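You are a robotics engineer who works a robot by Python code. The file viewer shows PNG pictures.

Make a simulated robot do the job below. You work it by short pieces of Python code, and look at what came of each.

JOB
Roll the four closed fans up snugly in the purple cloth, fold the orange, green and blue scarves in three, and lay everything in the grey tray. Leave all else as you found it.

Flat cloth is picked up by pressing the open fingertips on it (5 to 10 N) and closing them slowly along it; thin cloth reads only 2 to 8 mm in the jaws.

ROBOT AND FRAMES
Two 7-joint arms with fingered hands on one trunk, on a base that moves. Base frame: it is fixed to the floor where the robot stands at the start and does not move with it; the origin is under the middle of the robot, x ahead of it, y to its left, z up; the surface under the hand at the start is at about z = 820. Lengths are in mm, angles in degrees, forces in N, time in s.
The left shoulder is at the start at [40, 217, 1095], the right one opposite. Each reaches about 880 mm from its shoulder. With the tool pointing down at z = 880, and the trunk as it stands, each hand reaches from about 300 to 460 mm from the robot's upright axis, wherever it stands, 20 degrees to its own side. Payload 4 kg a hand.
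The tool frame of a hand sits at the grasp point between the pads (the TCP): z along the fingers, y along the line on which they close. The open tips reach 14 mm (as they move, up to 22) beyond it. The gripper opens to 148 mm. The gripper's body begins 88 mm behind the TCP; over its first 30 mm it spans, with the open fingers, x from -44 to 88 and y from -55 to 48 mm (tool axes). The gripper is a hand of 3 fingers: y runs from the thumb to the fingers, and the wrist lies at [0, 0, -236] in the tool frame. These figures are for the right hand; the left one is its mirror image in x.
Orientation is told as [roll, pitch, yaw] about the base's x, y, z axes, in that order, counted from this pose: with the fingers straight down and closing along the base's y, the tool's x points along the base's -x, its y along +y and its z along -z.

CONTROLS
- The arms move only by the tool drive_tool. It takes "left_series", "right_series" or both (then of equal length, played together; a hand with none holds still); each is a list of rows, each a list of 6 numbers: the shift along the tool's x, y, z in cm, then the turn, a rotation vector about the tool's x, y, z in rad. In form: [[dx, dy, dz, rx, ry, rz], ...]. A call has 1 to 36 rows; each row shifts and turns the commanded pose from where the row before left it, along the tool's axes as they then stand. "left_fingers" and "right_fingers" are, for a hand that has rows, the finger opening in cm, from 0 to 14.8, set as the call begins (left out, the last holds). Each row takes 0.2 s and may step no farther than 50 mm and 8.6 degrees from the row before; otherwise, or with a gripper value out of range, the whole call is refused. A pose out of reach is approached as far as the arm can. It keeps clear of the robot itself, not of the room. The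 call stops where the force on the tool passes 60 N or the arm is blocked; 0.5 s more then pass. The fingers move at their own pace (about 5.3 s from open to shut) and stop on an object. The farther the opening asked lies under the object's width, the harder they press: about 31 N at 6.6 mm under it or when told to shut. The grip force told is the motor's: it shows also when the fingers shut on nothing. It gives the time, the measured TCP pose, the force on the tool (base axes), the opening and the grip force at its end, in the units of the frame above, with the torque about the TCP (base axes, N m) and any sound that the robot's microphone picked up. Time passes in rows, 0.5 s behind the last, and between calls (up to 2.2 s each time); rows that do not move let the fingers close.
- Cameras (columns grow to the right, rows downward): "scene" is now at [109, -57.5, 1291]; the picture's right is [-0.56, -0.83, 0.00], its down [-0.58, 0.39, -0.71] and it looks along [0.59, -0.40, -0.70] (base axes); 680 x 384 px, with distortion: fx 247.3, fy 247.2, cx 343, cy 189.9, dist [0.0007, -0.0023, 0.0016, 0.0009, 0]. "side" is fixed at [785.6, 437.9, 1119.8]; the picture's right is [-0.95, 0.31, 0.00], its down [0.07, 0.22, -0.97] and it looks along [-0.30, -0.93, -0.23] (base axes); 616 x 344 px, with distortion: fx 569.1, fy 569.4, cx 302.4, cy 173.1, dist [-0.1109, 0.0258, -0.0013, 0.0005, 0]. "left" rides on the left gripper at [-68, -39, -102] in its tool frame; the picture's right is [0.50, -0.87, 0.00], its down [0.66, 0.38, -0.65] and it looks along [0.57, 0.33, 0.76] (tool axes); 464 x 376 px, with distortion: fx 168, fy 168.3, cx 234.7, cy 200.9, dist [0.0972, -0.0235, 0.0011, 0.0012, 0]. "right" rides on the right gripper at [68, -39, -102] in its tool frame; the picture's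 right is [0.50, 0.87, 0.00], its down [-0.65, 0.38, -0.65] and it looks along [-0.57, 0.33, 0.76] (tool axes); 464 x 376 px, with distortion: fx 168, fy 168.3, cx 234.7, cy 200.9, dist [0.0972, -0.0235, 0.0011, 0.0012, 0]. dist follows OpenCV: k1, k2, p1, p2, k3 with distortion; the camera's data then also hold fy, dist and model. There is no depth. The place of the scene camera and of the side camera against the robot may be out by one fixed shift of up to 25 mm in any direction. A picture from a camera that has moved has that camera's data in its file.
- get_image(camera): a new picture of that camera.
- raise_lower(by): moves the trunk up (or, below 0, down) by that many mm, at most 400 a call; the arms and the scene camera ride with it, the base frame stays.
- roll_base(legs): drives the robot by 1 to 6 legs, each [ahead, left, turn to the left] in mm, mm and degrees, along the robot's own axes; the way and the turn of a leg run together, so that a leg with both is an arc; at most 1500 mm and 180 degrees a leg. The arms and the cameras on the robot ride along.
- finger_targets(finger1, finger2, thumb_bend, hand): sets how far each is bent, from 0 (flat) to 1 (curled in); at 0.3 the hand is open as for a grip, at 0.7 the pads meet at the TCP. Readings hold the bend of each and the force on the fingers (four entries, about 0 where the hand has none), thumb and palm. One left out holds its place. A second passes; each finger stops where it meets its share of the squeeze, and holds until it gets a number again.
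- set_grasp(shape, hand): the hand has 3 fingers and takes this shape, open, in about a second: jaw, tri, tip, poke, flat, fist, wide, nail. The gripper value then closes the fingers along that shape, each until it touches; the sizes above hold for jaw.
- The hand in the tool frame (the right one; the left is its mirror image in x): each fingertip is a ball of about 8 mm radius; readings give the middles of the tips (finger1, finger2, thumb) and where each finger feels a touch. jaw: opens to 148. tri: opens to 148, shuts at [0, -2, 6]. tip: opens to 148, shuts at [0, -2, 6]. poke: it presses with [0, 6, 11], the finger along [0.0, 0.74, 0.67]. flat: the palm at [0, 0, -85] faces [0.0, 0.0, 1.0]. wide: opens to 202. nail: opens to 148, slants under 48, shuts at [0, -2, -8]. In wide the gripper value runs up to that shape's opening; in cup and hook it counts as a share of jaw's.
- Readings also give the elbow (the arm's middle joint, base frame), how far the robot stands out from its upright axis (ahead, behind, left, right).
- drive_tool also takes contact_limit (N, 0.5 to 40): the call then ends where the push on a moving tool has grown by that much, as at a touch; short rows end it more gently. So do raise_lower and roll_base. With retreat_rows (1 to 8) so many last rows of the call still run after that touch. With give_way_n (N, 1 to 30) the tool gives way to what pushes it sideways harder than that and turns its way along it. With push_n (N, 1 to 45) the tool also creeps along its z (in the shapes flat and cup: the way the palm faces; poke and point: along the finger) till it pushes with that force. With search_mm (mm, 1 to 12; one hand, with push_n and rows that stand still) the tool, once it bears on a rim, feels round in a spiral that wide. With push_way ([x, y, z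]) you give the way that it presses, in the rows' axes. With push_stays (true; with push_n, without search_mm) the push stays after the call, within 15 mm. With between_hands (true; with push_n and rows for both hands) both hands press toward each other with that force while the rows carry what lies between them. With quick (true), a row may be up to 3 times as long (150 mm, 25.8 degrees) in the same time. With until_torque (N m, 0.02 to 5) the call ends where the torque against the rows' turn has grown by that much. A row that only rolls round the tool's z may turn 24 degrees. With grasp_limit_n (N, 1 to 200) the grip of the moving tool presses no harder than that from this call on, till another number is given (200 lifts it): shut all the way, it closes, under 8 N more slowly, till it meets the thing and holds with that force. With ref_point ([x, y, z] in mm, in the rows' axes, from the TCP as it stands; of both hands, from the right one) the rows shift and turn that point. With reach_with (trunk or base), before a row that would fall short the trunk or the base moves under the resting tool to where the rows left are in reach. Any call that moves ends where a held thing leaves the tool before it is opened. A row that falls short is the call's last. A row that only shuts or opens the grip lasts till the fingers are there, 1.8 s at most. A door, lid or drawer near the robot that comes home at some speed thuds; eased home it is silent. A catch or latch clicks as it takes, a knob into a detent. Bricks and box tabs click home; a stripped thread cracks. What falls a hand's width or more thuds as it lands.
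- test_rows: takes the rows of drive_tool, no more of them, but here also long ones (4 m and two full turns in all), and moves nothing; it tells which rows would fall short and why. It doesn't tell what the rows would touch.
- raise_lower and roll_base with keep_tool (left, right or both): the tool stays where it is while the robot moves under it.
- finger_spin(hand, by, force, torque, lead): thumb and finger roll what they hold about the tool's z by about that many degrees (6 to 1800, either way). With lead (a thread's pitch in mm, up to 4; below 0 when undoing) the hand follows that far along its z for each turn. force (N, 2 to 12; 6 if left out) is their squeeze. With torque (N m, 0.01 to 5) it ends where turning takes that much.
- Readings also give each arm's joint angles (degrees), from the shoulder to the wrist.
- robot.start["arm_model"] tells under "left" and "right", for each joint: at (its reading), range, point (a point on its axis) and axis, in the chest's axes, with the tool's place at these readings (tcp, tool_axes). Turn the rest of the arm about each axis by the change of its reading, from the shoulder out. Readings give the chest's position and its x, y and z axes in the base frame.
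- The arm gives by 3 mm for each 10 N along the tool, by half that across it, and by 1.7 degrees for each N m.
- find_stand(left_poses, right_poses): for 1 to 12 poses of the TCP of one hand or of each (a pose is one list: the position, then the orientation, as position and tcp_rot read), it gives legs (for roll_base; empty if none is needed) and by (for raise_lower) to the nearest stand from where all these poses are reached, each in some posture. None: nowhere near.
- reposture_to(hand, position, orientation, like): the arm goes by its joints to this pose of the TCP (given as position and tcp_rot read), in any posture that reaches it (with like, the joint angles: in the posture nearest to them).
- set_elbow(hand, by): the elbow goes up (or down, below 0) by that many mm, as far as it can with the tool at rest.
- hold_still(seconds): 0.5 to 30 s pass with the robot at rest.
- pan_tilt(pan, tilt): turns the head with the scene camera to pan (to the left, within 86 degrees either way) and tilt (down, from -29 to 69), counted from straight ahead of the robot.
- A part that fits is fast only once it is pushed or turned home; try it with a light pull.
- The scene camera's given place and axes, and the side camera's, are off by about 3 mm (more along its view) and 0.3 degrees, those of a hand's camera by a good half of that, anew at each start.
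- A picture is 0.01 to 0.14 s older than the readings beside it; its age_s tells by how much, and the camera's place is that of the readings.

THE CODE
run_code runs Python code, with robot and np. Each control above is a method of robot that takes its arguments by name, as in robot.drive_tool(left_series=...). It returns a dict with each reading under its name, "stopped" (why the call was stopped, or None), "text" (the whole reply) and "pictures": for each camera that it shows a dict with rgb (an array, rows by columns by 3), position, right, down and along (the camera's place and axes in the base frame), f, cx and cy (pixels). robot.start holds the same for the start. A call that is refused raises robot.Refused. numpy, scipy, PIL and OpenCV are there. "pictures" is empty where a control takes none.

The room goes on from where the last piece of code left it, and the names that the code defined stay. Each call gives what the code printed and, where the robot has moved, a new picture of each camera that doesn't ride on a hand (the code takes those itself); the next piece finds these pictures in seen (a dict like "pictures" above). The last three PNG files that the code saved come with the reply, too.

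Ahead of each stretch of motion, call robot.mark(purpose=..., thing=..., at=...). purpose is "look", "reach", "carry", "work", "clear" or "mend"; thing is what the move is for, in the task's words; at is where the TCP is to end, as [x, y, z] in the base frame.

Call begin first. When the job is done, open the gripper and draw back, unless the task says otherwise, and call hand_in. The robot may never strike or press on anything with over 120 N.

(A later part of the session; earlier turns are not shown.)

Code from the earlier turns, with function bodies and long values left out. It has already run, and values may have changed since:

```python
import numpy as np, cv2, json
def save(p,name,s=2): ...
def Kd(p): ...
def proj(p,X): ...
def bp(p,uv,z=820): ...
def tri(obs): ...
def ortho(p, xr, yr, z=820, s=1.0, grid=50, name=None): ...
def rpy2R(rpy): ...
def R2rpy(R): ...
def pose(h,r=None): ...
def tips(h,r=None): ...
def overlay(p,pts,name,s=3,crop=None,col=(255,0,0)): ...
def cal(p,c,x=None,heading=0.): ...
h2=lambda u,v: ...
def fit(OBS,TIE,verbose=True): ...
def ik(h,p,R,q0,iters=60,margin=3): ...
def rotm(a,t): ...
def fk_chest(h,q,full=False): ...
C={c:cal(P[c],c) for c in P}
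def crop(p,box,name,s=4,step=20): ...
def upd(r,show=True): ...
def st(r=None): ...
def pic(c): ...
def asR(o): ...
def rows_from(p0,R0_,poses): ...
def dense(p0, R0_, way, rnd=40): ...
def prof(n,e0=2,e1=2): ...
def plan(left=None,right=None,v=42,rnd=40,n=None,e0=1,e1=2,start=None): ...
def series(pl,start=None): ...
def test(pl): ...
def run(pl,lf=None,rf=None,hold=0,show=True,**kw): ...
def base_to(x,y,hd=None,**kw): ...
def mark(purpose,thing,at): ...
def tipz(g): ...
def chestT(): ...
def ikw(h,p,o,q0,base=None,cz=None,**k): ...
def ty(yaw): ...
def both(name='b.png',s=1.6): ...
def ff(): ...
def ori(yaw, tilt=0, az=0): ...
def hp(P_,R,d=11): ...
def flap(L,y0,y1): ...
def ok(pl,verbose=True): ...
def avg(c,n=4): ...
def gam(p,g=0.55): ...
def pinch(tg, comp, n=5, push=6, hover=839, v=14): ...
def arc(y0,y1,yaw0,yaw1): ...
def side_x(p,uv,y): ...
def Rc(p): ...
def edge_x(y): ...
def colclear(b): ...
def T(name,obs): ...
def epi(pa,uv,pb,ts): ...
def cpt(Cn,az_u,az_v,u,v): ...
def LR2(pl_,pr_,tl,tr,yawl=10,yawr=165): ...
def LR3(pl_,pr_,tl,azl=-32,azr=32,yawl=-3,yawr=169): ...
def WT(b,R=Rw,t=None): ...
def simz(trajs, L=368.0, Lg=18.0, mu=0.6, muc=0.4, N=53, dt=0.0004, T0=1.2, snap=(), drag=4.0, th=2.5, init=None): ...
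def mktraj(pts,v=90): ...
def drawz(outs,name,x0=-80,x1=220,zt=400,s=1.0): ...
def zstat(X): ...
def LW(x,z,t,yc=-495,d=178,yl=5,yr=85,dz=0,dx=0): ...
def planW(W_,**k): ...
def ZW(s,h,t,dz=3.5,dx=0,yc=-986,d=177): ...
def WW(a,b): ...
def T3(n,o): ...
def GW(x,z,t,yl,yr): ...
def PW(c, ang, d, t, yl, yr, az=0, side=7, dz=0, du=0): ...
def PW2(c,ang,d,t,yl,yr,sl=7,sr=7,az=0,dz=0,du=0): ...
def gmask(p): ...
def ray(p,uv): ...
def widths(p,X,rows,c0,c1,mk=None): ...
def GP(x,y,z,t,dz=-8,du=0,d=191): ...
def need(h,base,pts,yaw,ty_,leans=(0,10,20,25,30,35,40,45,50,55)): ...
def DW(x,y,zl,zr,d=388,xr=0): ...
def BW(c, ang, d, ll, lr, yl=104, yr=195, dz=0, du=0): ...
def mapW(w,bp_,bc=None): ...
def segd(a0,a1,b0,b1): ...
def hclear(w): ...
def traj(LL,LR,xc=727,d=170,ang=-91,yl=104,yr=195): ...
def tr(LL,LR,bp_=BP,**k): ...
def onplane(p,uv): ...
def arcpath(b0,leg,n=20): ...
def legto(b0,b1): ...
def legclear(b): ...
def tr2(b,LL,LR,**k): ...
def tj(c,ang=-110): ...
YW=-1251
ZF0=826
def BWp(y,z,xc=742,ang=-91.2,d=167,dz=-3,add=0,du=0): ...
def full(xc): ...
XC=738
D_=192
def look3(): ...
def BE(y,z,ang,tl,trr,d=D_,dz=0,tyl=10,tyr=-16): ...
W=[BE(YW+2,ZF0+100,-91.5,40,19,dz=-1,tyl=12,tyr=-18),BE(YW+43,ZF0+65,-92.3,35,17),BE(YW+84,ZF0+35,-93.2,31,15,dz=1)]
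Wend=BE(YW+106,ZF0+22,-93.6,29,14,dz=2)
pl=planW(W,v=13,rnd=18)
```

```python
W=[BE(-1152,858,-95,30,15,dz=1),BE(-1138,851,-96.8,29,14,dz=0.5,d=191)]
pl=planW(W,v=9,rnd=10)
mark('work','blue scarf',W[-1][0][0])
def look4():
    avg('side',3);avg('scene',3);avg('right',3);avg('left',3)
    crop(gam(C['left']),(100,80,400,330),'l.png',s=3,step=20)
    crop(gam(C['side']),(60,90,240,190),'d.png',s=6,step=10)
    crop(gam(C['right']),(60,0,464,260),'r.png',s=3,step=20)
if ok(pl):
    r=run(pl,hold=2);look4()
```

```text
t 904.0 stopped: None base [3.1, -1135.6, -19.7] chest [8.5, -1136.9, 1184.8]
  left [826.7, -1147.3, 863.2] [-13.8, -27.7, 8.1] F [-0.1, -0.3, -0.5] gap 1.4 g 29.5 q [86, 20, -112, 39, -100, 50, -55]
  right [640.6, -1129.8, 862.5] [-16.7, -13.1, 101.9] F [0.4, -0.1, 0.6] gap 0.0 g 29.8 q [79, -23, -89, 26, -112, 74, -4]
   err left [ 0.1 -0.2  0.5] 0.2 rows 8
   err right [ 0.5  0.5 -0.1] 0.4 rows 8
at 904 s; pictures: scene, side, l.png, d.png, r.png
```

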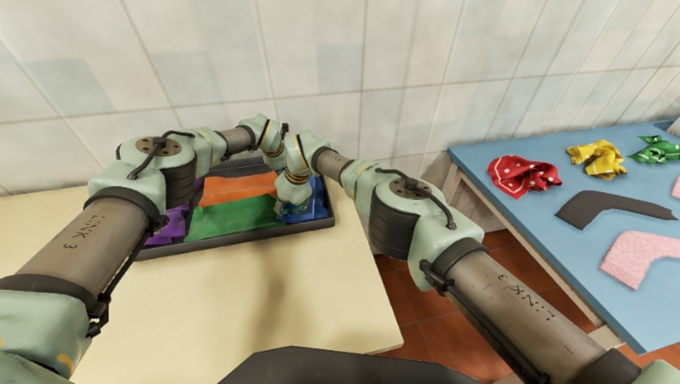

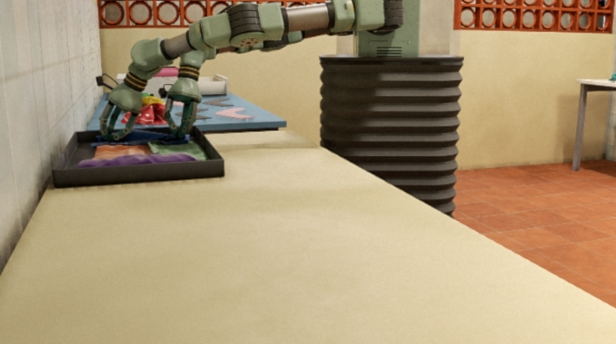

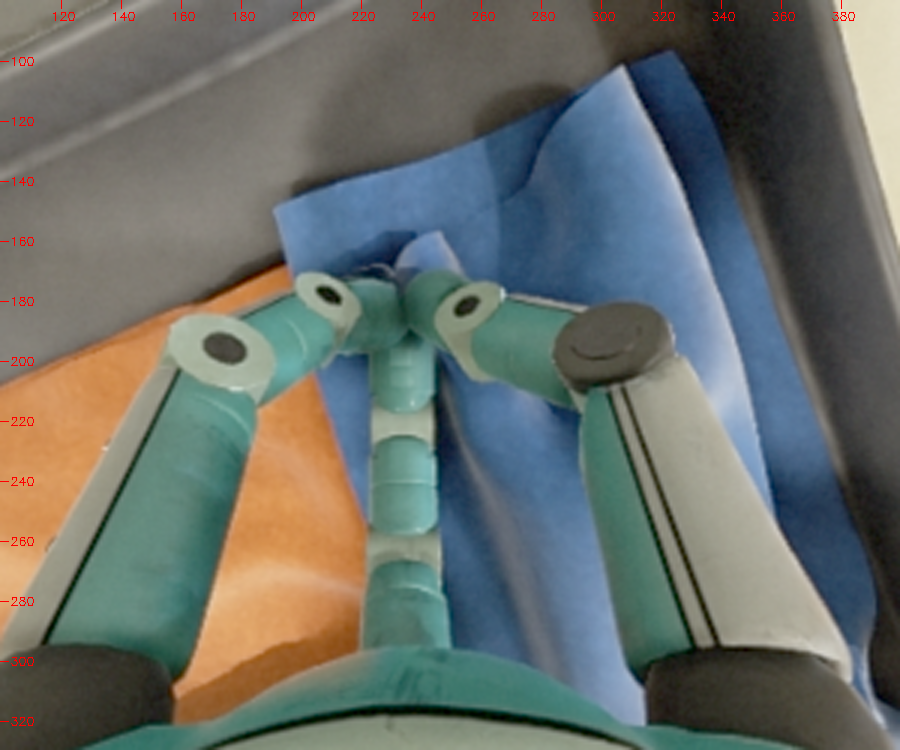

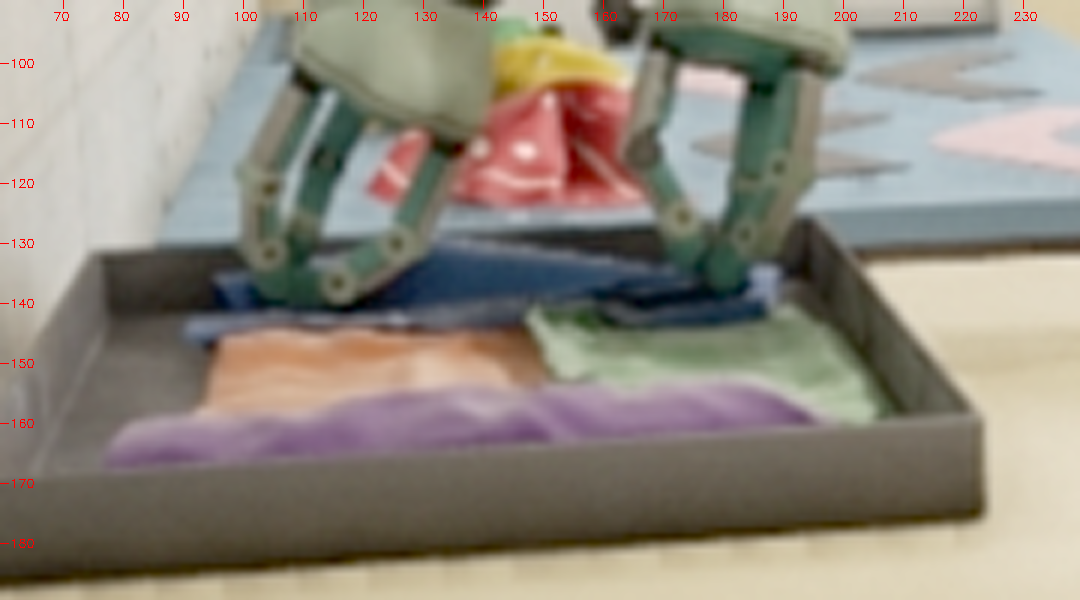

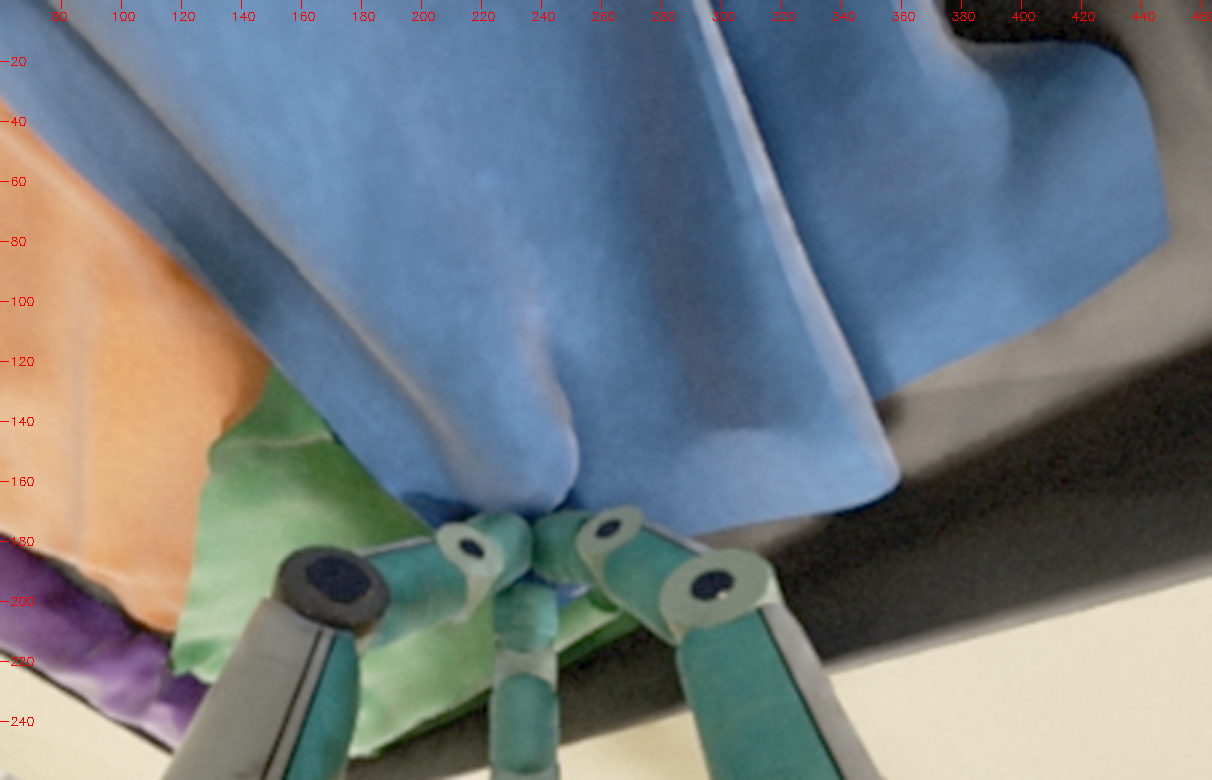

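```python
crop(gam(C['scene']),(265,155,340,230),'s.png',s=11,step=10)
print('near fold2',[np.round(bp(C['right'],uv,z)) for uv,z in[((359,160),842),((340,110),845),((315,55),845),((296,0),845)]])
print('near free',[np.round(bp(C['right'],uv,z)) for uv,z in[((448,78),831),((436,22),830)]])
print('fold1',[np.round(bp(C['right'],uv,z)) for uv,z in[((200,174),846),((150,120),846),((100,65),846),((60,32),846)]])
print('far fold2',[np.round(bp(C['left'],uv,z)) for uv,z in[((308,101),845),((330,150),845),((350,210),845),((357,255),845)]])
print('far free',[np.round(bp(C['left'],uv,z)) for uv,z in[((323,97),829),((340,130),829),((365,190),829),((388,255),829)]])
print('far fold1',[np.round(bp(C['left'],uv,z)) for uv,z in[((191,149),840),((205,205),842),((221,255),842)]])
T3('far fold2 end',[(C['left'],(308,101)),(C['side'],(95.5,136))])
T3('near fold2 end',[(C['right'],(359,160)),(C['side'],(189,135))])
print(tips('left'),tips('right'))
```

```text
near fold2 [array([  603., -1196.,   842.]), array([  635., -1203.,   845.]), array([  663., -1207.,   845.]), array([  683., -1211.,   845.])]
near free [array([  613., -1236.,   831.]), array([  636., -1240.,   830.])]
fold1 [array([  667., -1097.,   846.]), array([  721., -1106.,   846.]), array([  761., -1113.,   846.]), array([  787., -1110.,   846.])]
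far fold2 [array([  863., -1224.,   845.]), array([  823., -1228.,   845.]), array([  770., -1226.,   845.]), array([  730., -1218.,   845.])]
far free [array([  863., -1243.,   829.]), array([  833., -1247.,   829.]), array([  775., -1250.,   829.]), array([  709., -1249.,   829.])]
far fold1 [array([  872., -1126.,   840.]), array([  823., -1115.,   842.]), array([  773., -1108.,   842.])]
far fold2 end [  862. -1224.   844.] [1.0, 1.0]
near fold2 end [  601. -1195.   838.] [0.7, 0.7]
[[  832.82421843 -1142.72847891   859.89014448]
 [  823.14858359 -1143.66668731   855.36887745]
 [  829.8446744  -1156.31752188   859.90525843]] [[  637.99536956 -1134.71924192   854.40450995]
 [  635.72942944 -1122.48015246   856.96579956]
 [  647.70017959 -1127.91150212   858.20337045]]
at 904 s; pictures: s.png
```

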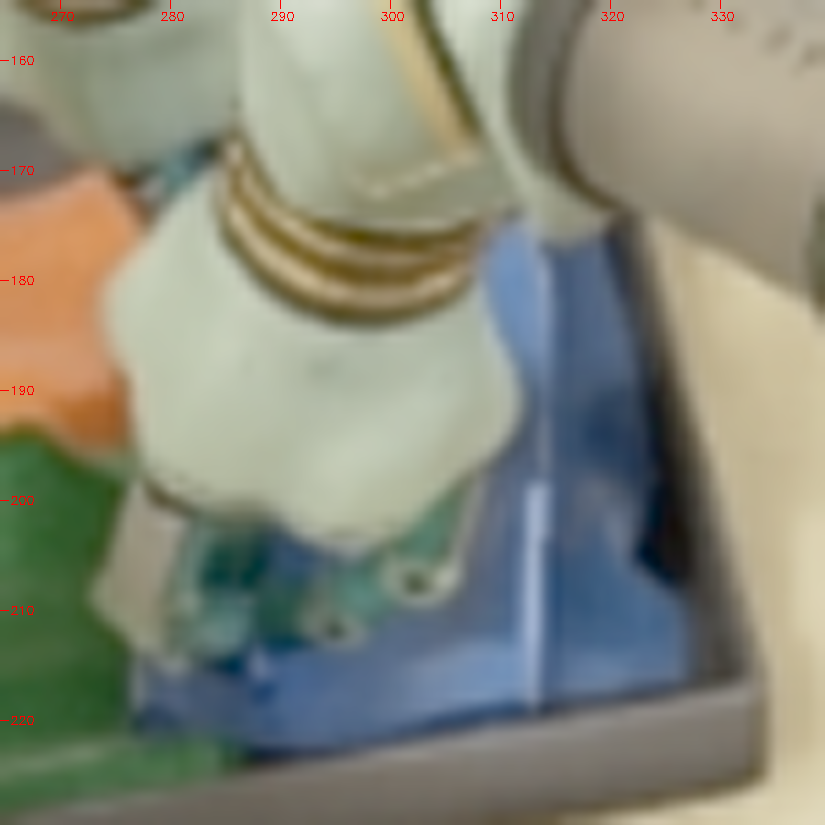

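```python
W=[BE(-1185,885,-93,34,16,dz=0),BE(-1240,925,-88,41,19,dz=-1,tyl=12,tyr=-17),BE(-1276,938,-83,44,20,dz=-1,tyl=13,tyr=-15)]
pl=planW(W,v=17,rnd=25)
mark('mend','blue scarf',W[-1][0][0])
if ok(pl):
    r=run(pl,hold=2);look3()
    crop(gam(C['scene']),(265,145,345,230),'s.png',s=10,step=10)
```

```text
t 908.0 stopped: None base [3.1, -1135.6, -19.7] chest [8.3, -1138.4, 1184.8]
  left [824.0, -1260.8, 945.5] [-29.7, -35.9, 25.6] F [-0.1, 0.7, -0.6] gap 1.4 g 30.3 q [93, 14, -116, 50, -122, 46, -10]
  right [638.9, -1291.3, 950.6] [-24.0, -5.8, 116.2] F [0.1, 0.0, 0.5] gap 0.0 g 29.9 q [88, 6, -90, 60, -111, 76, -12]
   err left [-0.5  0.6 -0.6] 0.3 rows 15
   err right [ 0.5 -0.2 -0.2] 0.5 rows 15
at 908 s; pictures: scene, side, d.png, r.png, s.png
```

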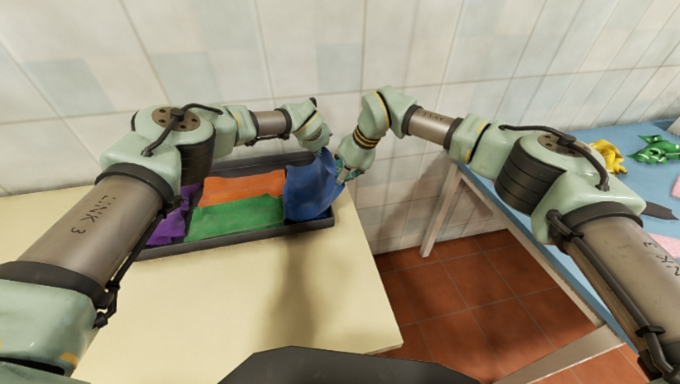

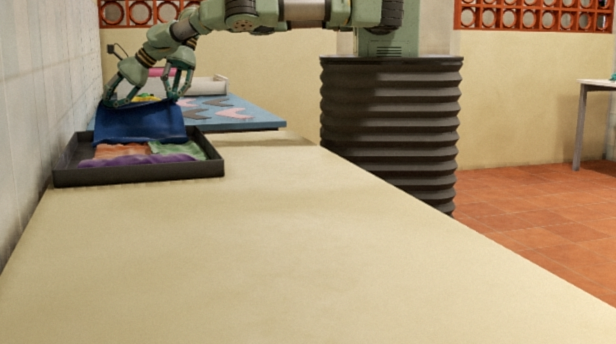

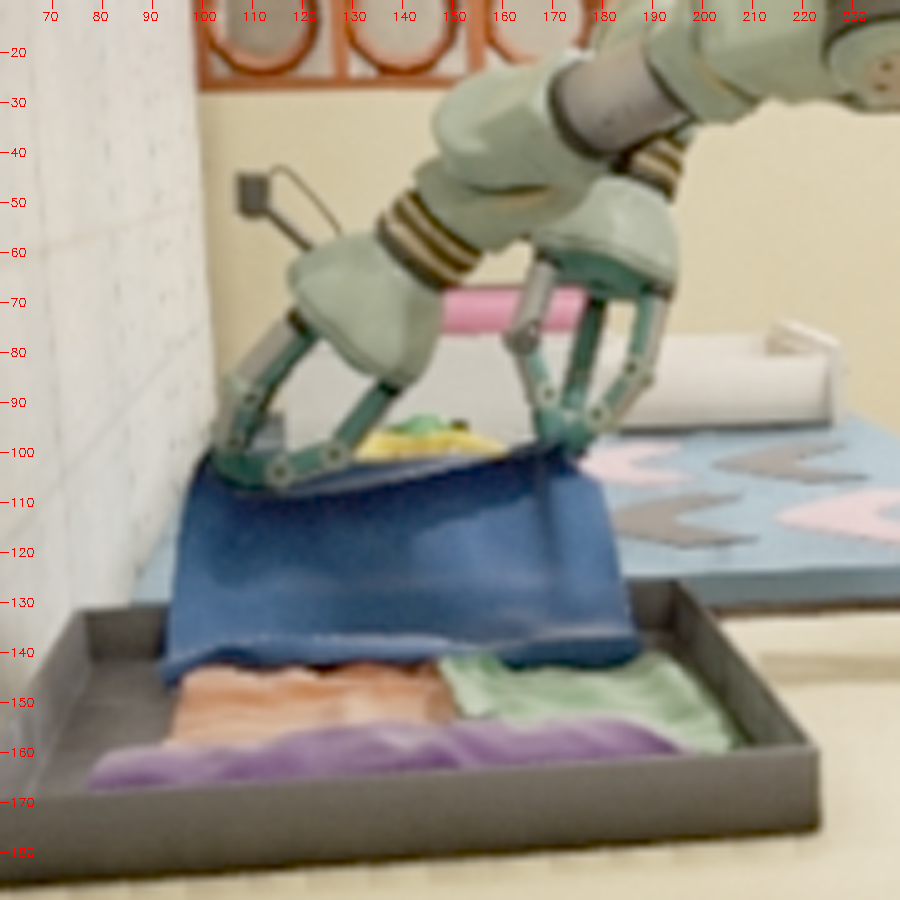

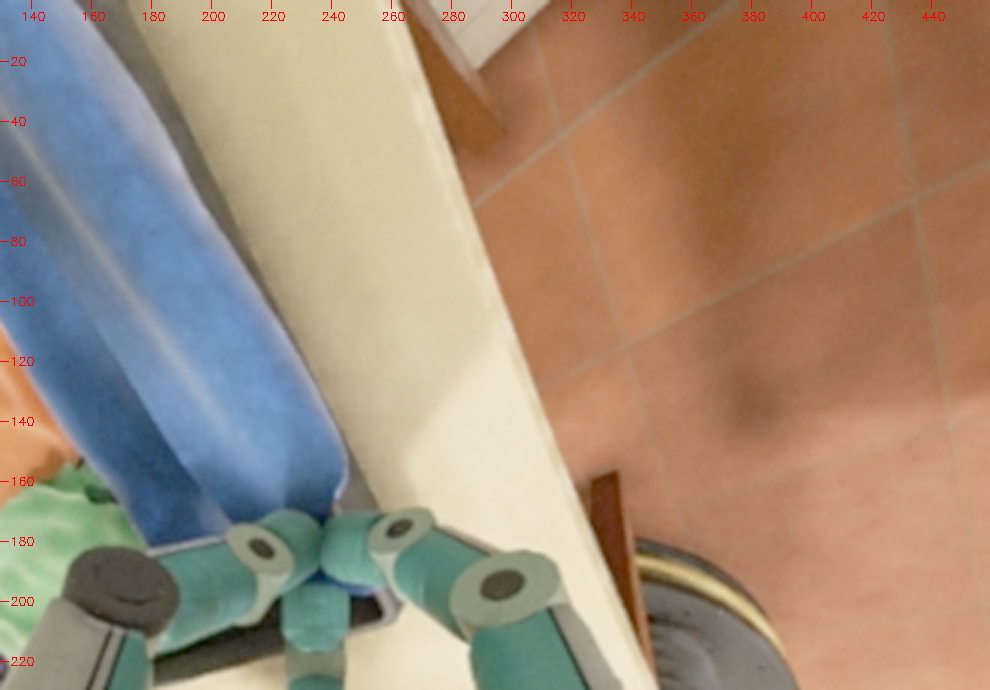

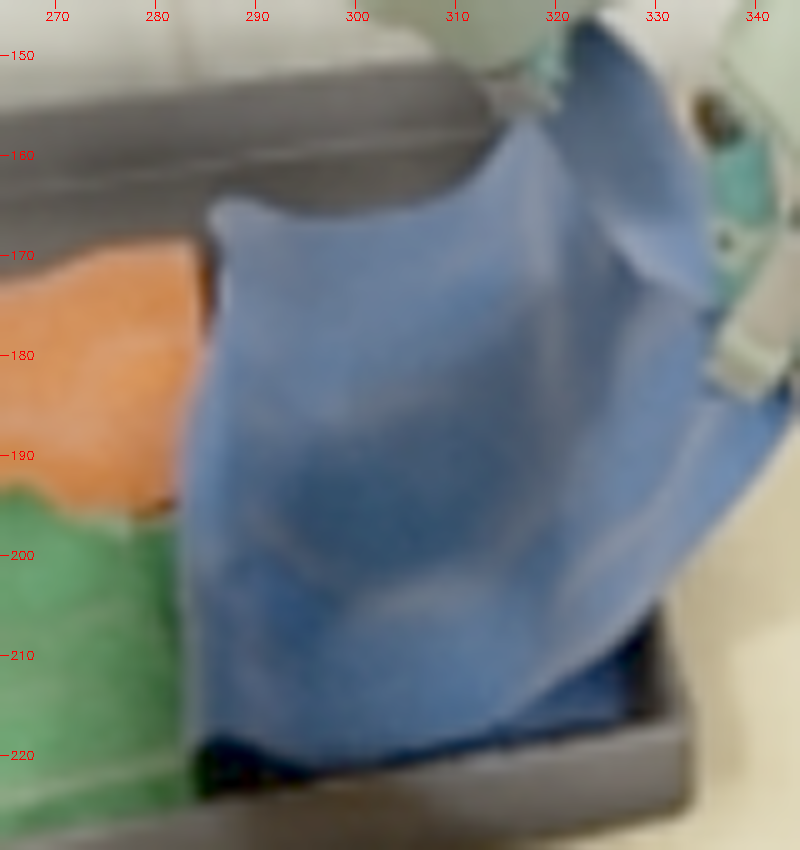

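```python
for uv in[(285.3,165.5),(286.5,175),(283,187),(282.5,200),(283,218)]:
    print('fold',np.round(bp(C['scene'],uv,847)),np.round(bp(C['scene'],uv,855)))
avg('left',3);crop(gam(C['left']),(60,100,340,376),'l.png',s=3,step=20)
T3('far',[(C['scene'],(285.5,165)),(C['side'],(92,143))])
T3('near',[(C['scene'],(284,218.5)),(C['side'],(187.5,138))])
# model: near side
def tj2(c,v=60): 
    t=mktraj(c,v);return np.c_[t,np.full(len(t),-110)]
pre=[(0,360),(0,328),(178,256),(163,226),(-2,122),(-37,112)]
cb=[pre+[(-14,98),(2,82),(40,56),(80,32),(100,22)],
    pre+[(-10,104),(2,98),(43,65),(84,35),(100,22)],
    pre+[(-20,88),(0,70),(36,50),(78,30),(100,22)]]
for Lg in (20,25):
    o_b=simz2([tj2(c) for c in cb],L=360,Lg=Lg,snap=(mktraj(pre,60)[-1,0],mktraj(cb[0],60)[-1,0]))
    for o in o_b[:2]: print(Lg,zstat(o))
```

```text
fold [  870. -1138.   847.] [  859. -1139.   855.]
fold [  814. -1138.   847.] [  804. -1139.   855.]
fold [  755. -1123.   847.] [  746. -1124.   855.]
fold [  696. -1118.   847.] [  687. -1118.   855.]
fold [  622. -1115.   847.] [  615. -1115.   855.]
far [  871. -1139.   843.] [4.5, 4.5]
near [  618. -1117.   845.] [3.0, 3.0]
20 [{'free': -4, 'folds': [115, -40], 'hold': -37, 'hmax': 85}, {'free': -4, 'folds': [115, -40], 'hold': -37, 'hmax': 85}, {'free': -4, 'folds': [115, -40], 'hold': -37, 'hmax': 85}]
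20 [{'free': -4, 'folds': [118, 5], 'hold': 100, 'hmax': 20}, {'free': -4, 'folds': [118, 4], 'hold': 99, 'hmax': 20}, {'free': -4, 'folds': [117, 3], 'hold': 97, 'hmax': 20}]
25 [{'free': 2, 'folds': [115, -40], 'hold': -37, 'hmax': 85}, {'free': 2, 'folds': [115, -40], 'hold': -37, 'hmax': 85}, {'free': 2, 'folds': [115, -40], 'hold': -37, 'hmax': 85}]
25 [{'free': 2, 'folds': [122, 9], 'hold': 100, 'hmax': 24}, {'free': 2, 'folds': [121, 8], 'hold': 99, 'hmax': 24}, {'free': 2, 'folds': [118, 4], 'hold': 97, 'hmax': 24}]
at 908 s; pictures: l.png
```

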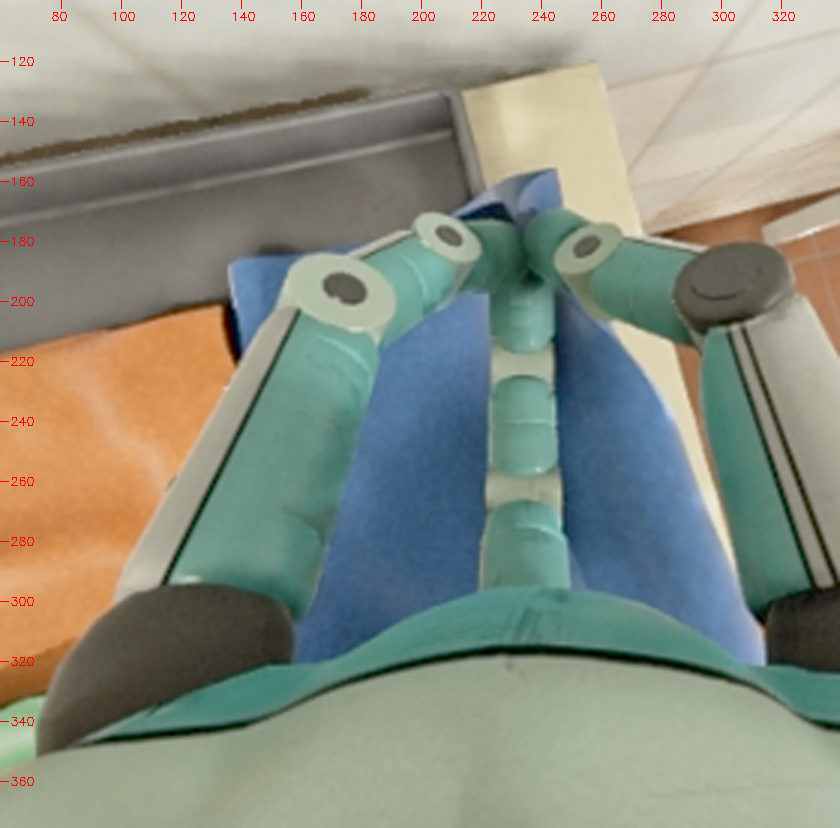

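```python
W=[BE(YW-2,ZF0+98,-87,41,19,dz=-1,tyl=12,tyr=-17),BE(YW+40,ZF0+64,-88.5,35,17),BE(YW+80,ZF0+34,-90,31,15,dz=1)]
pl=planW(W,v=13,rnd=18)
mark('work','blue scarf',W[-1][0][0])
if ok(pl):
    r=run(pl,hold=2);look4()
```

```text
t 912.6 stopped: None base [3.1, -1135.6, -19.7] chest [8.5, -1137.4, 1184.8]
  left [827.6, -1169.5, 872.6] [-17.8, -27.4, 15.6] F [0.5, 0.2, -0.9] gap 1.4 g 30.3 q [86, 18, -111, 39, -103, 50, -45]
  right [640.0, -1174.3, 871.0] [-19.3, -11.0, 108.8] F [0.4, -0.2, 0.7] gap 0.0 g 29.9 q [81, -13, -91, 40, -112, 73, -5]
   err left [ 0.2 -0.8  0.6] 0.3 rows 15
   err right [ 1.2  0.3 -0.1] 0.4 rows 15
at 913 s; pictures: scene, side, l.png, d.png, r.png
```

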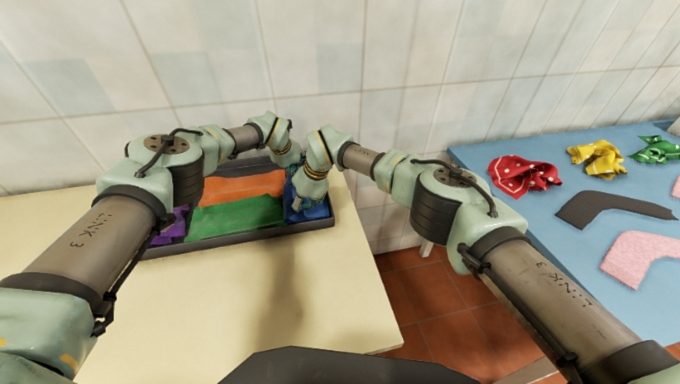

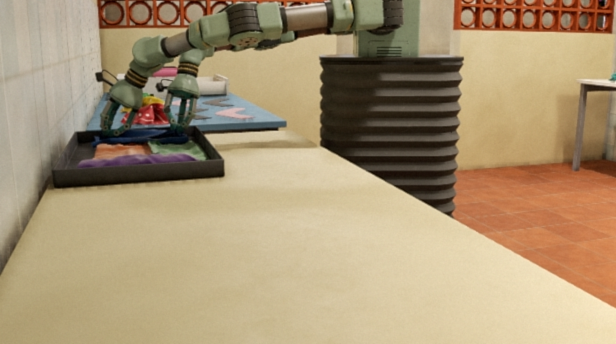

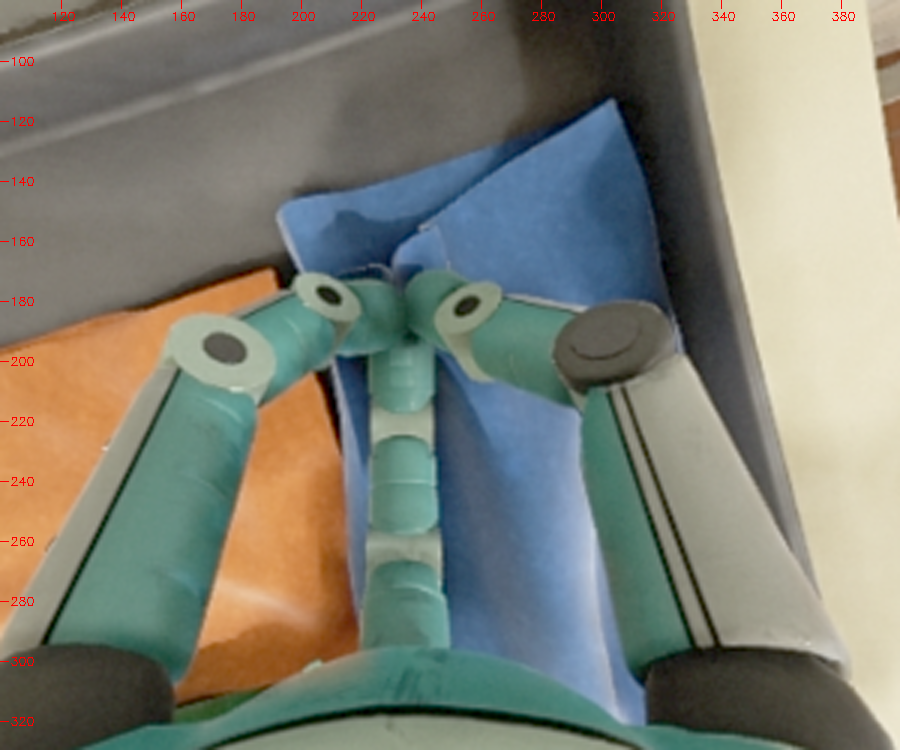

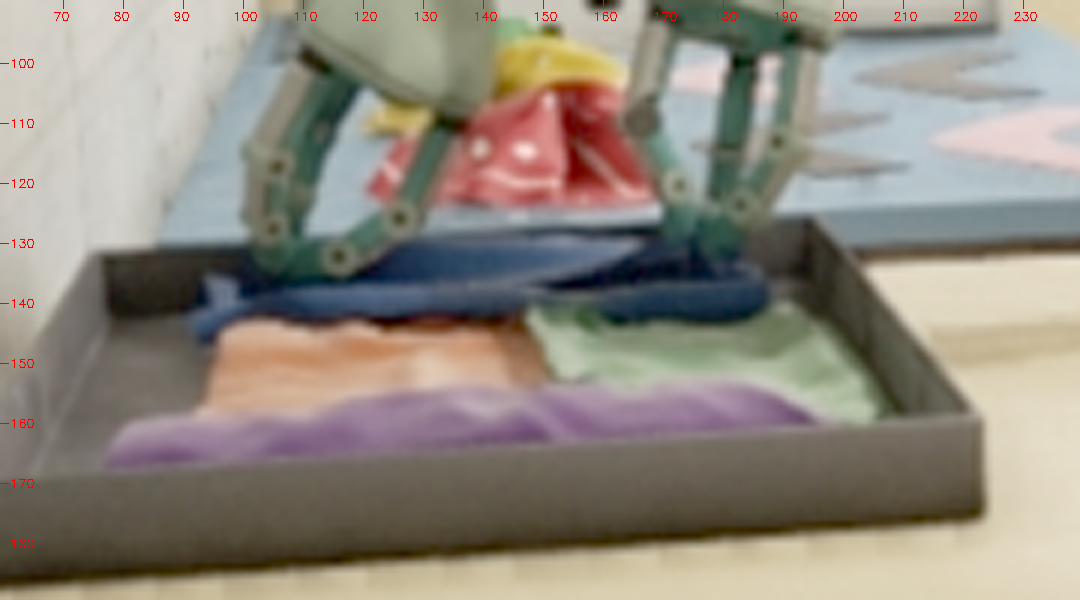

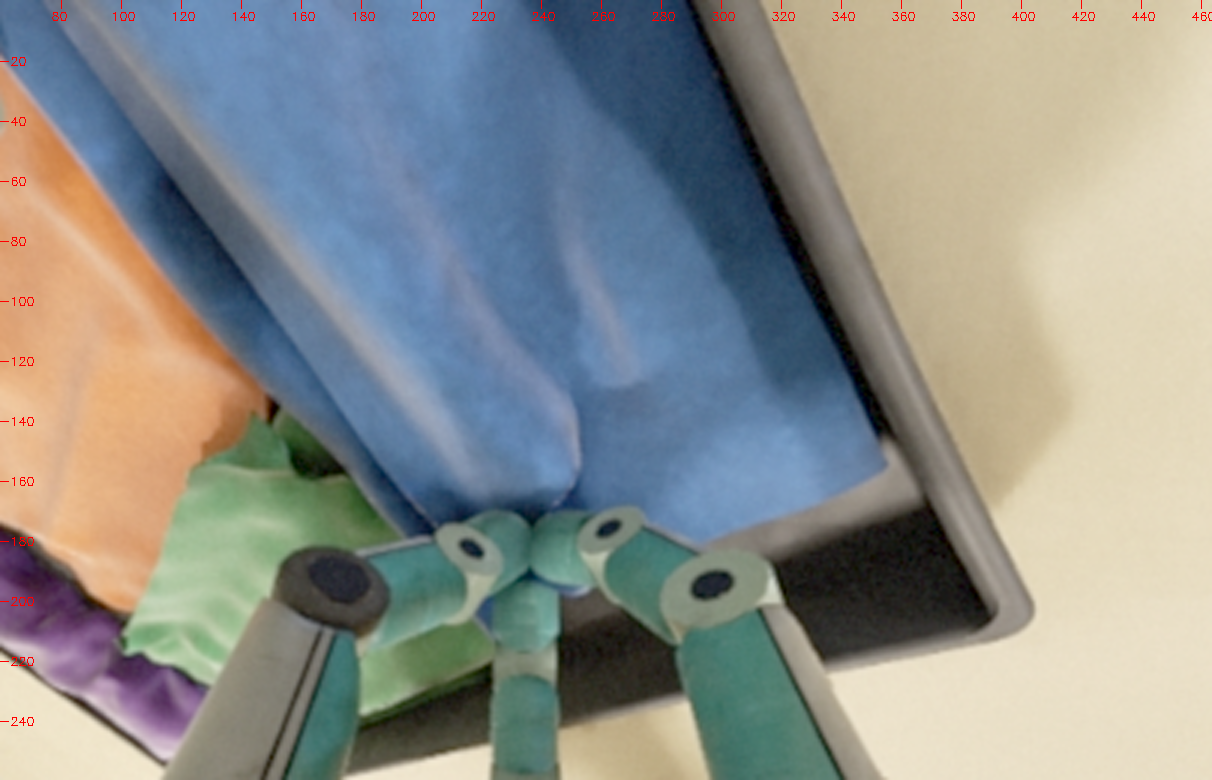

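```python
print('fold2',[np.round(bp(C['right'],uv,z)) for uv,z in[((355,155),840),((330,100),842),((305,40),842),((291,0),842)]])
print('fold1',[np.round(bp(C['right'],uv,z)) for uv,z in[((195,174),848),((150,130),848),((100,70),848),((60,18),848)]])
print('top edge',[np.round(bp(C['right'],uv,z)) for uv,z in[((195,168),858),((150,110),858),((100,35),858)]])
print('far fold2',[np.round(bp(C['left'],uv,z)) for uv,z in[((304,112),843),((316,150),843),((323,180),843)]])
print('far fold1',[np.round(bp(C['left'],uv,z)) for uv,z in[((192,151),843),((210,205),845),((217,270),848)]])
T3('far fold2 end',[(C['left'],(304,112)),(C['side'],(94,135.5))])
T3('far fold1 end',[(C['left'],(192,151)),(C['side'],(92,142))])
crop(gam(C['scene']),(265,155,340,230),'s.png',s=11,step=10)
```

```text
fold2 [array([  610., -1243.,   840.]), array([  649., -1245.,   842.]), array([  680., -1247.,   842.]), array([  696., -1248.,   842.])]
fold1 [array([  666., -1127.,   848.]), array([  719., -1123.,   848.]), array([  768., -1128.,   848.]), array([  799., -1134.,   848.])]
top edge [array([  670., -1143.,   858.]), array([  722., -1149.,   858.]), array([  763., -1160.,   858.])]
far fold2 [array([  869., -1246.,   843.]), array([  835., -1249.,   843.]), array([  807., -1248.,   843.])]
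far fold1 [array([  871., -1144.,   843.]), array([  819., -1143.,   845.]), array([  758., -1128.,   848.])]
far fold2 end [  867. -1247.   843.] [1.2, 1.2]
far fold1 end [  869. -1144.   841.] [1.4, 1.4]
at 913 s; pictures: s.png
```

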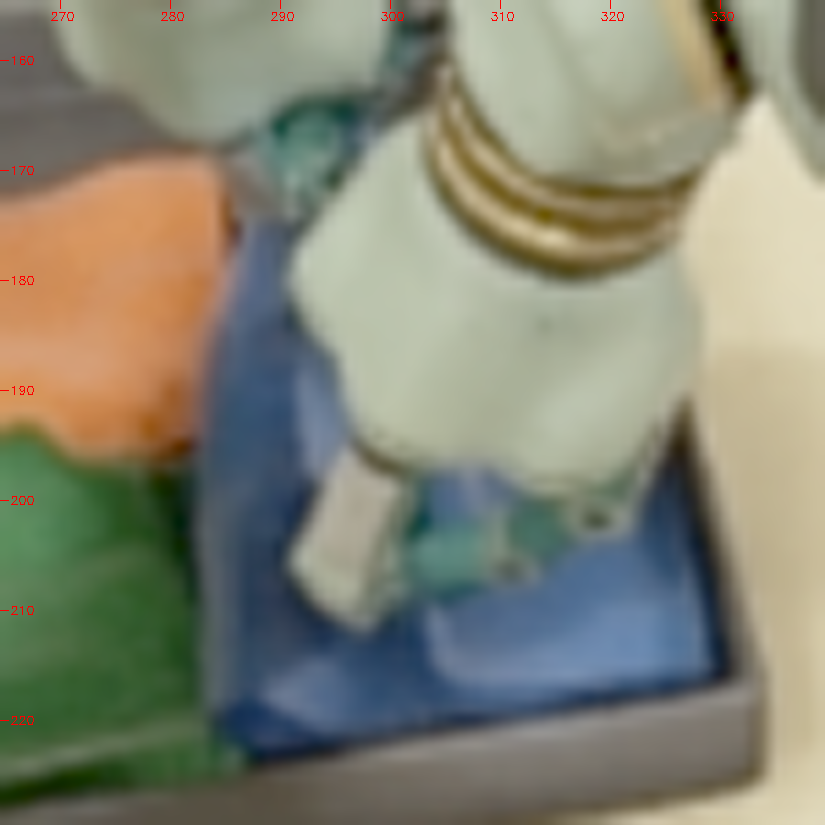

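```python
W=[BE(-1159,851,-92.6,29,14,dz=1,d=191)]
pl=planW(W,v=7)
mark('work','blue scarf',W[-1][0][0])
if ok(pl):
    r=run(pl)
    W=[BE(-1157,852,-92.6,29,14,dz=1,d=191),BE(-1152,868,-92.6,29,14,dz=1,d=191)]
    mark('clear','blue scarf',W[-1][0][0])
    pl=planW(W,n=6,rnd=2,e0=3,e1=0)
    if ok(pl):
        r=run(pl,lf=30,rf=30)
        look4()
```

```text
t 914.0 stopped: None base [3.1, -1135.6, -19.7] chest [8.5, -1137.3, 1184.8]
  left [827.5, -1160.8, 863.1] [-15.9, -26.7, 12.6] F [-0.1, 0.3, -0.6] gap 1.4 g 30.1 q [85, 18, -110, 36, -101, 51, -52]
  right [640.1, -1158.8, 862.8] [-17.3, -12.1, 106.1] F [0.0, -0.3, 0.7] gap 0.0 g 29.9 q [80, -17, -91, 32, -110, 74, -7]
   err left [ 0.3  0.3 -0.1] 0.3 rows 4
   err right [ 0.5 -0.5  0.7] 0.2 rows 4
t 915.9 stopped: None base [3.1, -1135.6, -19.7] chest [8.5, -1137.2, 1184.8]
  left [826.8, -1153.7, 880.2] [-15.7, -26.4, 12.5] F [0.1, 0.1, -0.7] gap 29.9 g 0.1 q [87, 20, -110, 39, -101, 53, -51]
  right [639.2, -1150.9, 879.0] [-17.3, -12.0, 106.0] F [-0.2, -0.3, 0.3] gap 31.0 g 0.1 q [81, -18, -91, 34, -110, 76, -5]
   err left [-0.4  0.4  0. ] 0.1 rows 6
   err right [-0.4  0.4 -0.1] 0.3 rows 6
at 916 s; pictures: scene, side, l.png, d.png, r.png
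```

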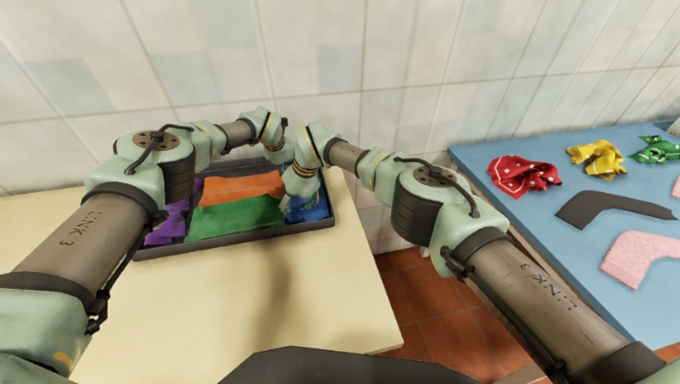

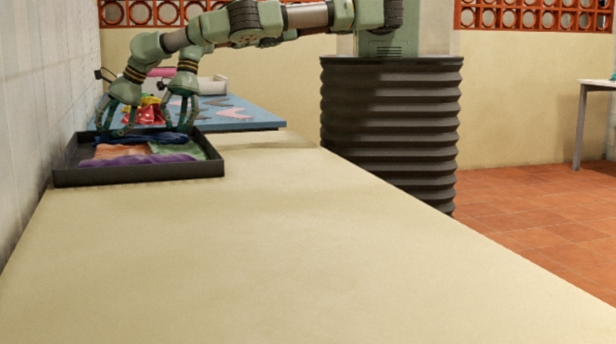

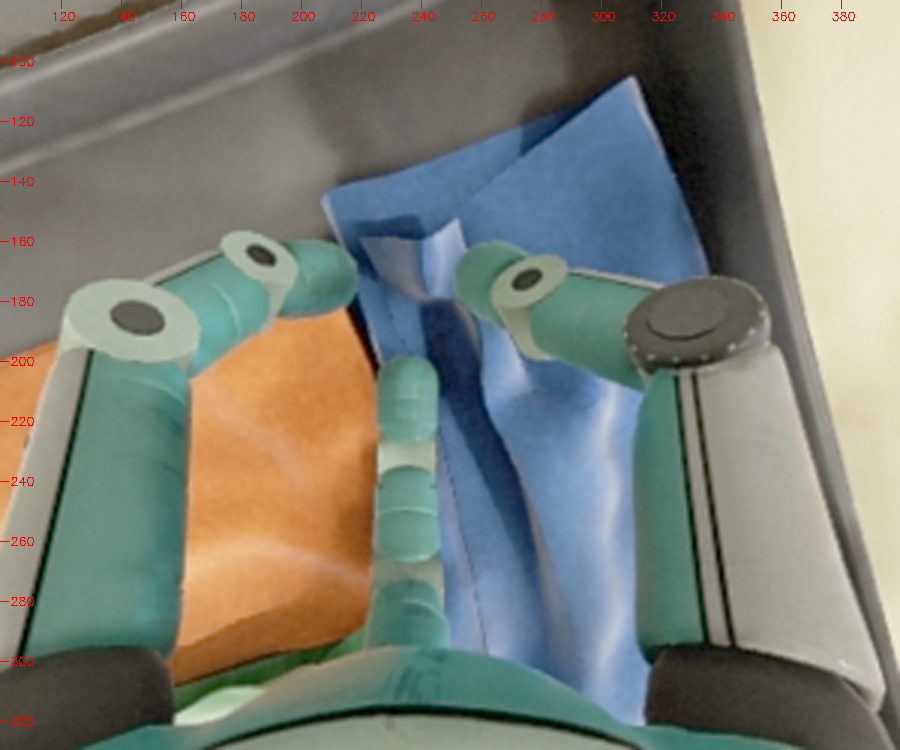

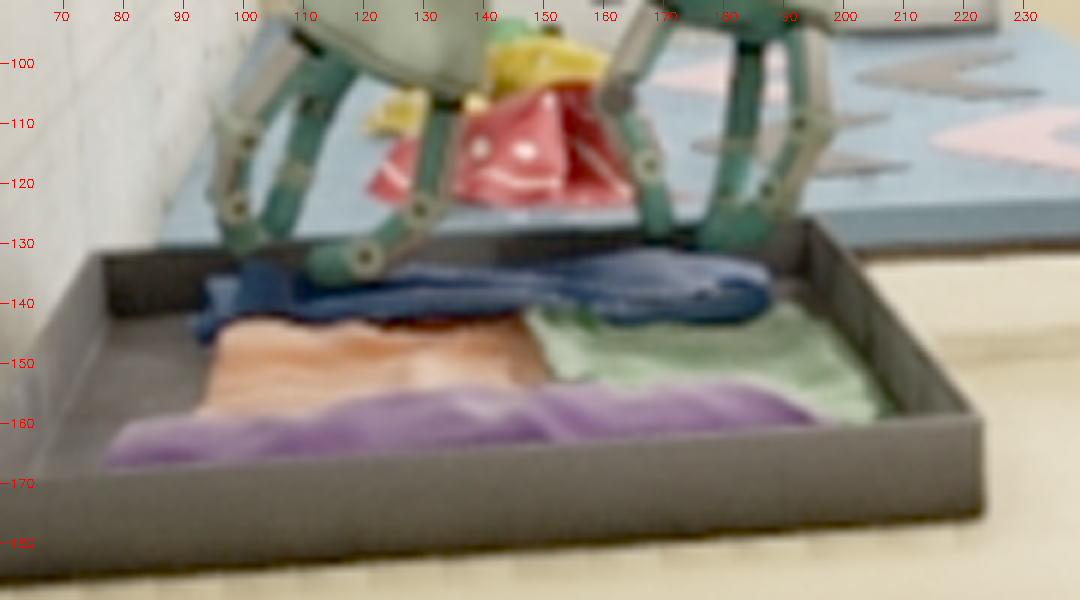

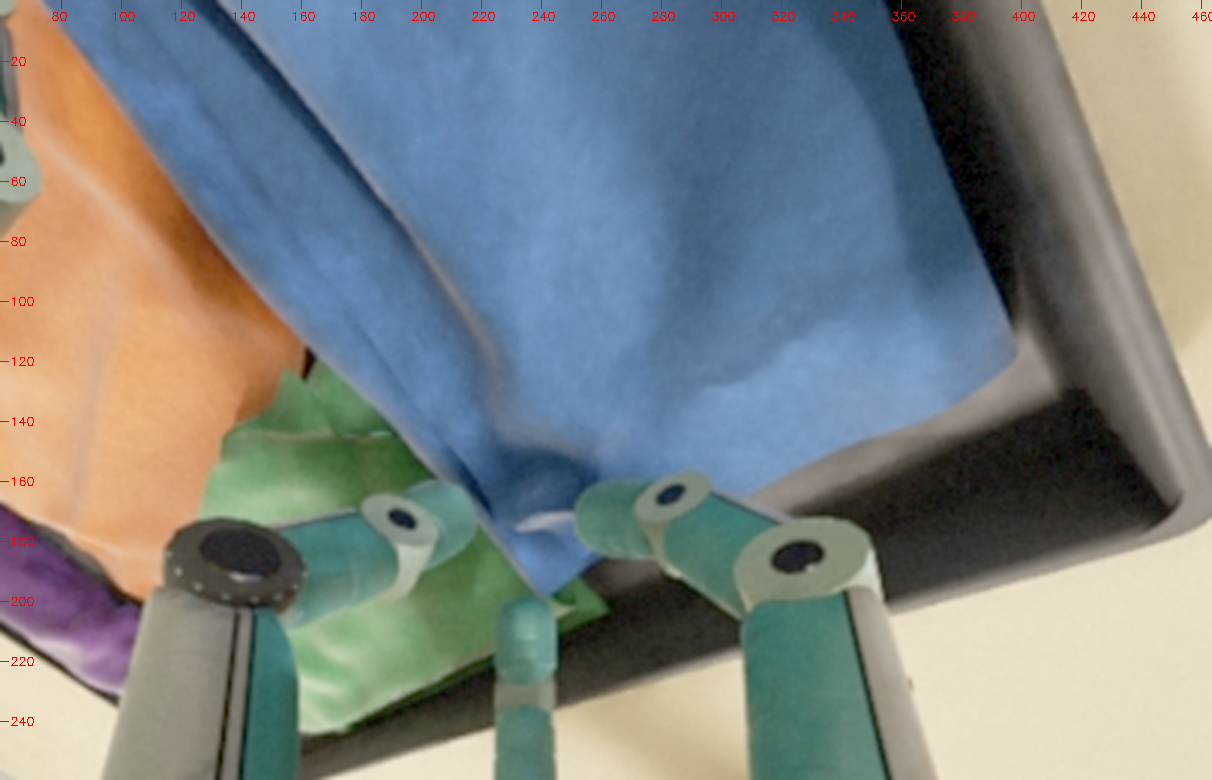

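```python
pl_,Rl=pose('left');pr_,Rr=pose('right')
wl=[(pl_+[-4,2,30],Rl),(np.array([790,-1120,960.]),ori(0,24,0)@ori(0).T@ori(10,6,-90))]
wr=[(pr_+[0,0,30],Rr),(np.array([640,-1235,955.]),ori(0,6,0)@ori(0).T@ori(100,-6,-90))]
pl=plan(left=wl,right=wr,v=22,rnd=25)
print([hclear((a,b)) for a,b in zip(pl['left'],pl['right'])][::2])
mark('clear','blue scarf',wl[-1][0])
if ok(pl):
    r=run(pl,lf=60,rf=70)
    avg('side',3);avg('scene',4);avg('right',3);avg('left',3)
    crop(gam(C['left']),(100,60,440,340),'l.png',s=3,step=20)
    crop(gam(C['side']),(60,100,240,190),'d.png',s=6,step=10)
    crop(gam(C['right']),(60,0,400,260),'r.png',s=3,step=20)
```

```text
[(147, 230, 143), (150, 223, 159), (165, 220, 192), (177, 221, 213)]
right hand would fall short: row 6 (row 6: joint 2 at its end (1 is at the shoulder); short by 9.0 mm and 1.0 degrees; no clear posture reaches the last pose from here; it does with the base 100.0 mm ahead and 0.0 to the left; it does with the tool turned by [3.0, -15.0, -1.0] degrees about the base axes; with reach_with the robot looks for a place from which the rows are in reach)
left fingertips at the last pose, as now bent (base frame): [[809.0, -1106.0, 960.0], [773.0, -1113.0, 945.0], [795.0, -1143.0, 958.0]]
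right fingertips at the last pose, as now bent (base frame): [[633.0, -1256.0, 946.0], [625.0, -1217.0, 949.0], [663.0, -1230.0, 952.0]]
at 916 s; pictures: scene, side
```

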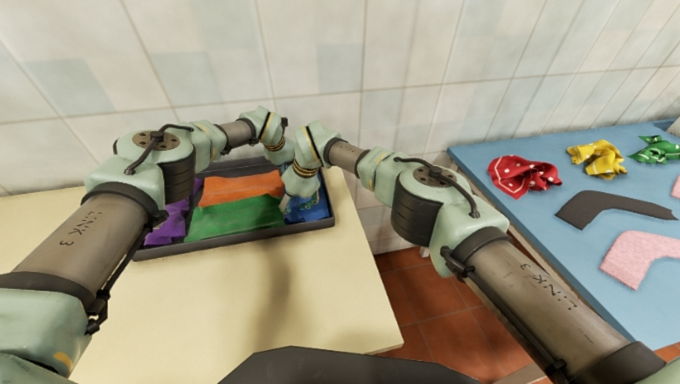

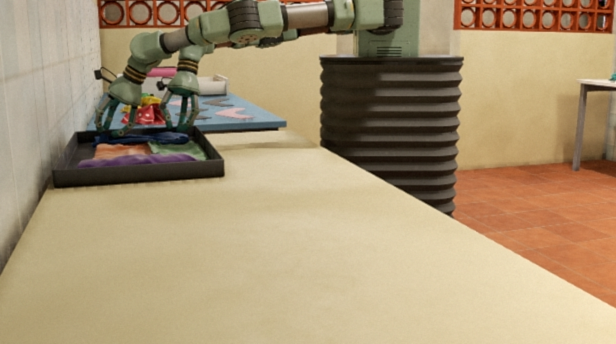

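```python
wr=[(pr_+[0,0,30],Rr),(np.array([630,-1235,950.]),ori(0,13,0)@ori(0).T@ori(102,-12,-90))]
pl=plan(left=wl,right=wr,v=22,rnd=25)
mark('clear','blue scarf',wl[-1][0])
if ok(pl):
    r=run(pl,lf=60,rf=70)
    avg('side',3);avg('scene',4);avg('right',3);avg('left',3)
    crop(gam(C['left']),(100,60,440,340),'l.png',s=3,step=20)
    crop(gam(C['side']),(60,100,240,190),'d.png',s=6,step=10)
    crop(gam(C['right']),(60,0,400,260),'r.png',s=3,step=20)
```

```text
t 918.4 stopped: None base [3.1, -1135.6, -19.7] chest [8.4, -1137.4, 1184.8]
  left [789.8, -1120.4, 960.6] [-10.1, -22.5, 10.5] F [0.2, 0.8, -0.7] gap 59.2 g 0.0 q [100, 28, -116, 57, -104, 66, -49]
  right [629.3, -1235.5, 950.3] [-15.5, -8.7, 105.1] F [0.1, 0.5, 0.1] gap 69.8 g 0.2 q [90, -4, -92, 50, -110, 84, -3]
   err left [-0.2 -0.4  0.6] 0.3 rows 7
   err right [-0.7 -0.5  0.3] 0.5 rows 7
at 918 s; pictures: scene, side, l.png, d.png, r.png
```

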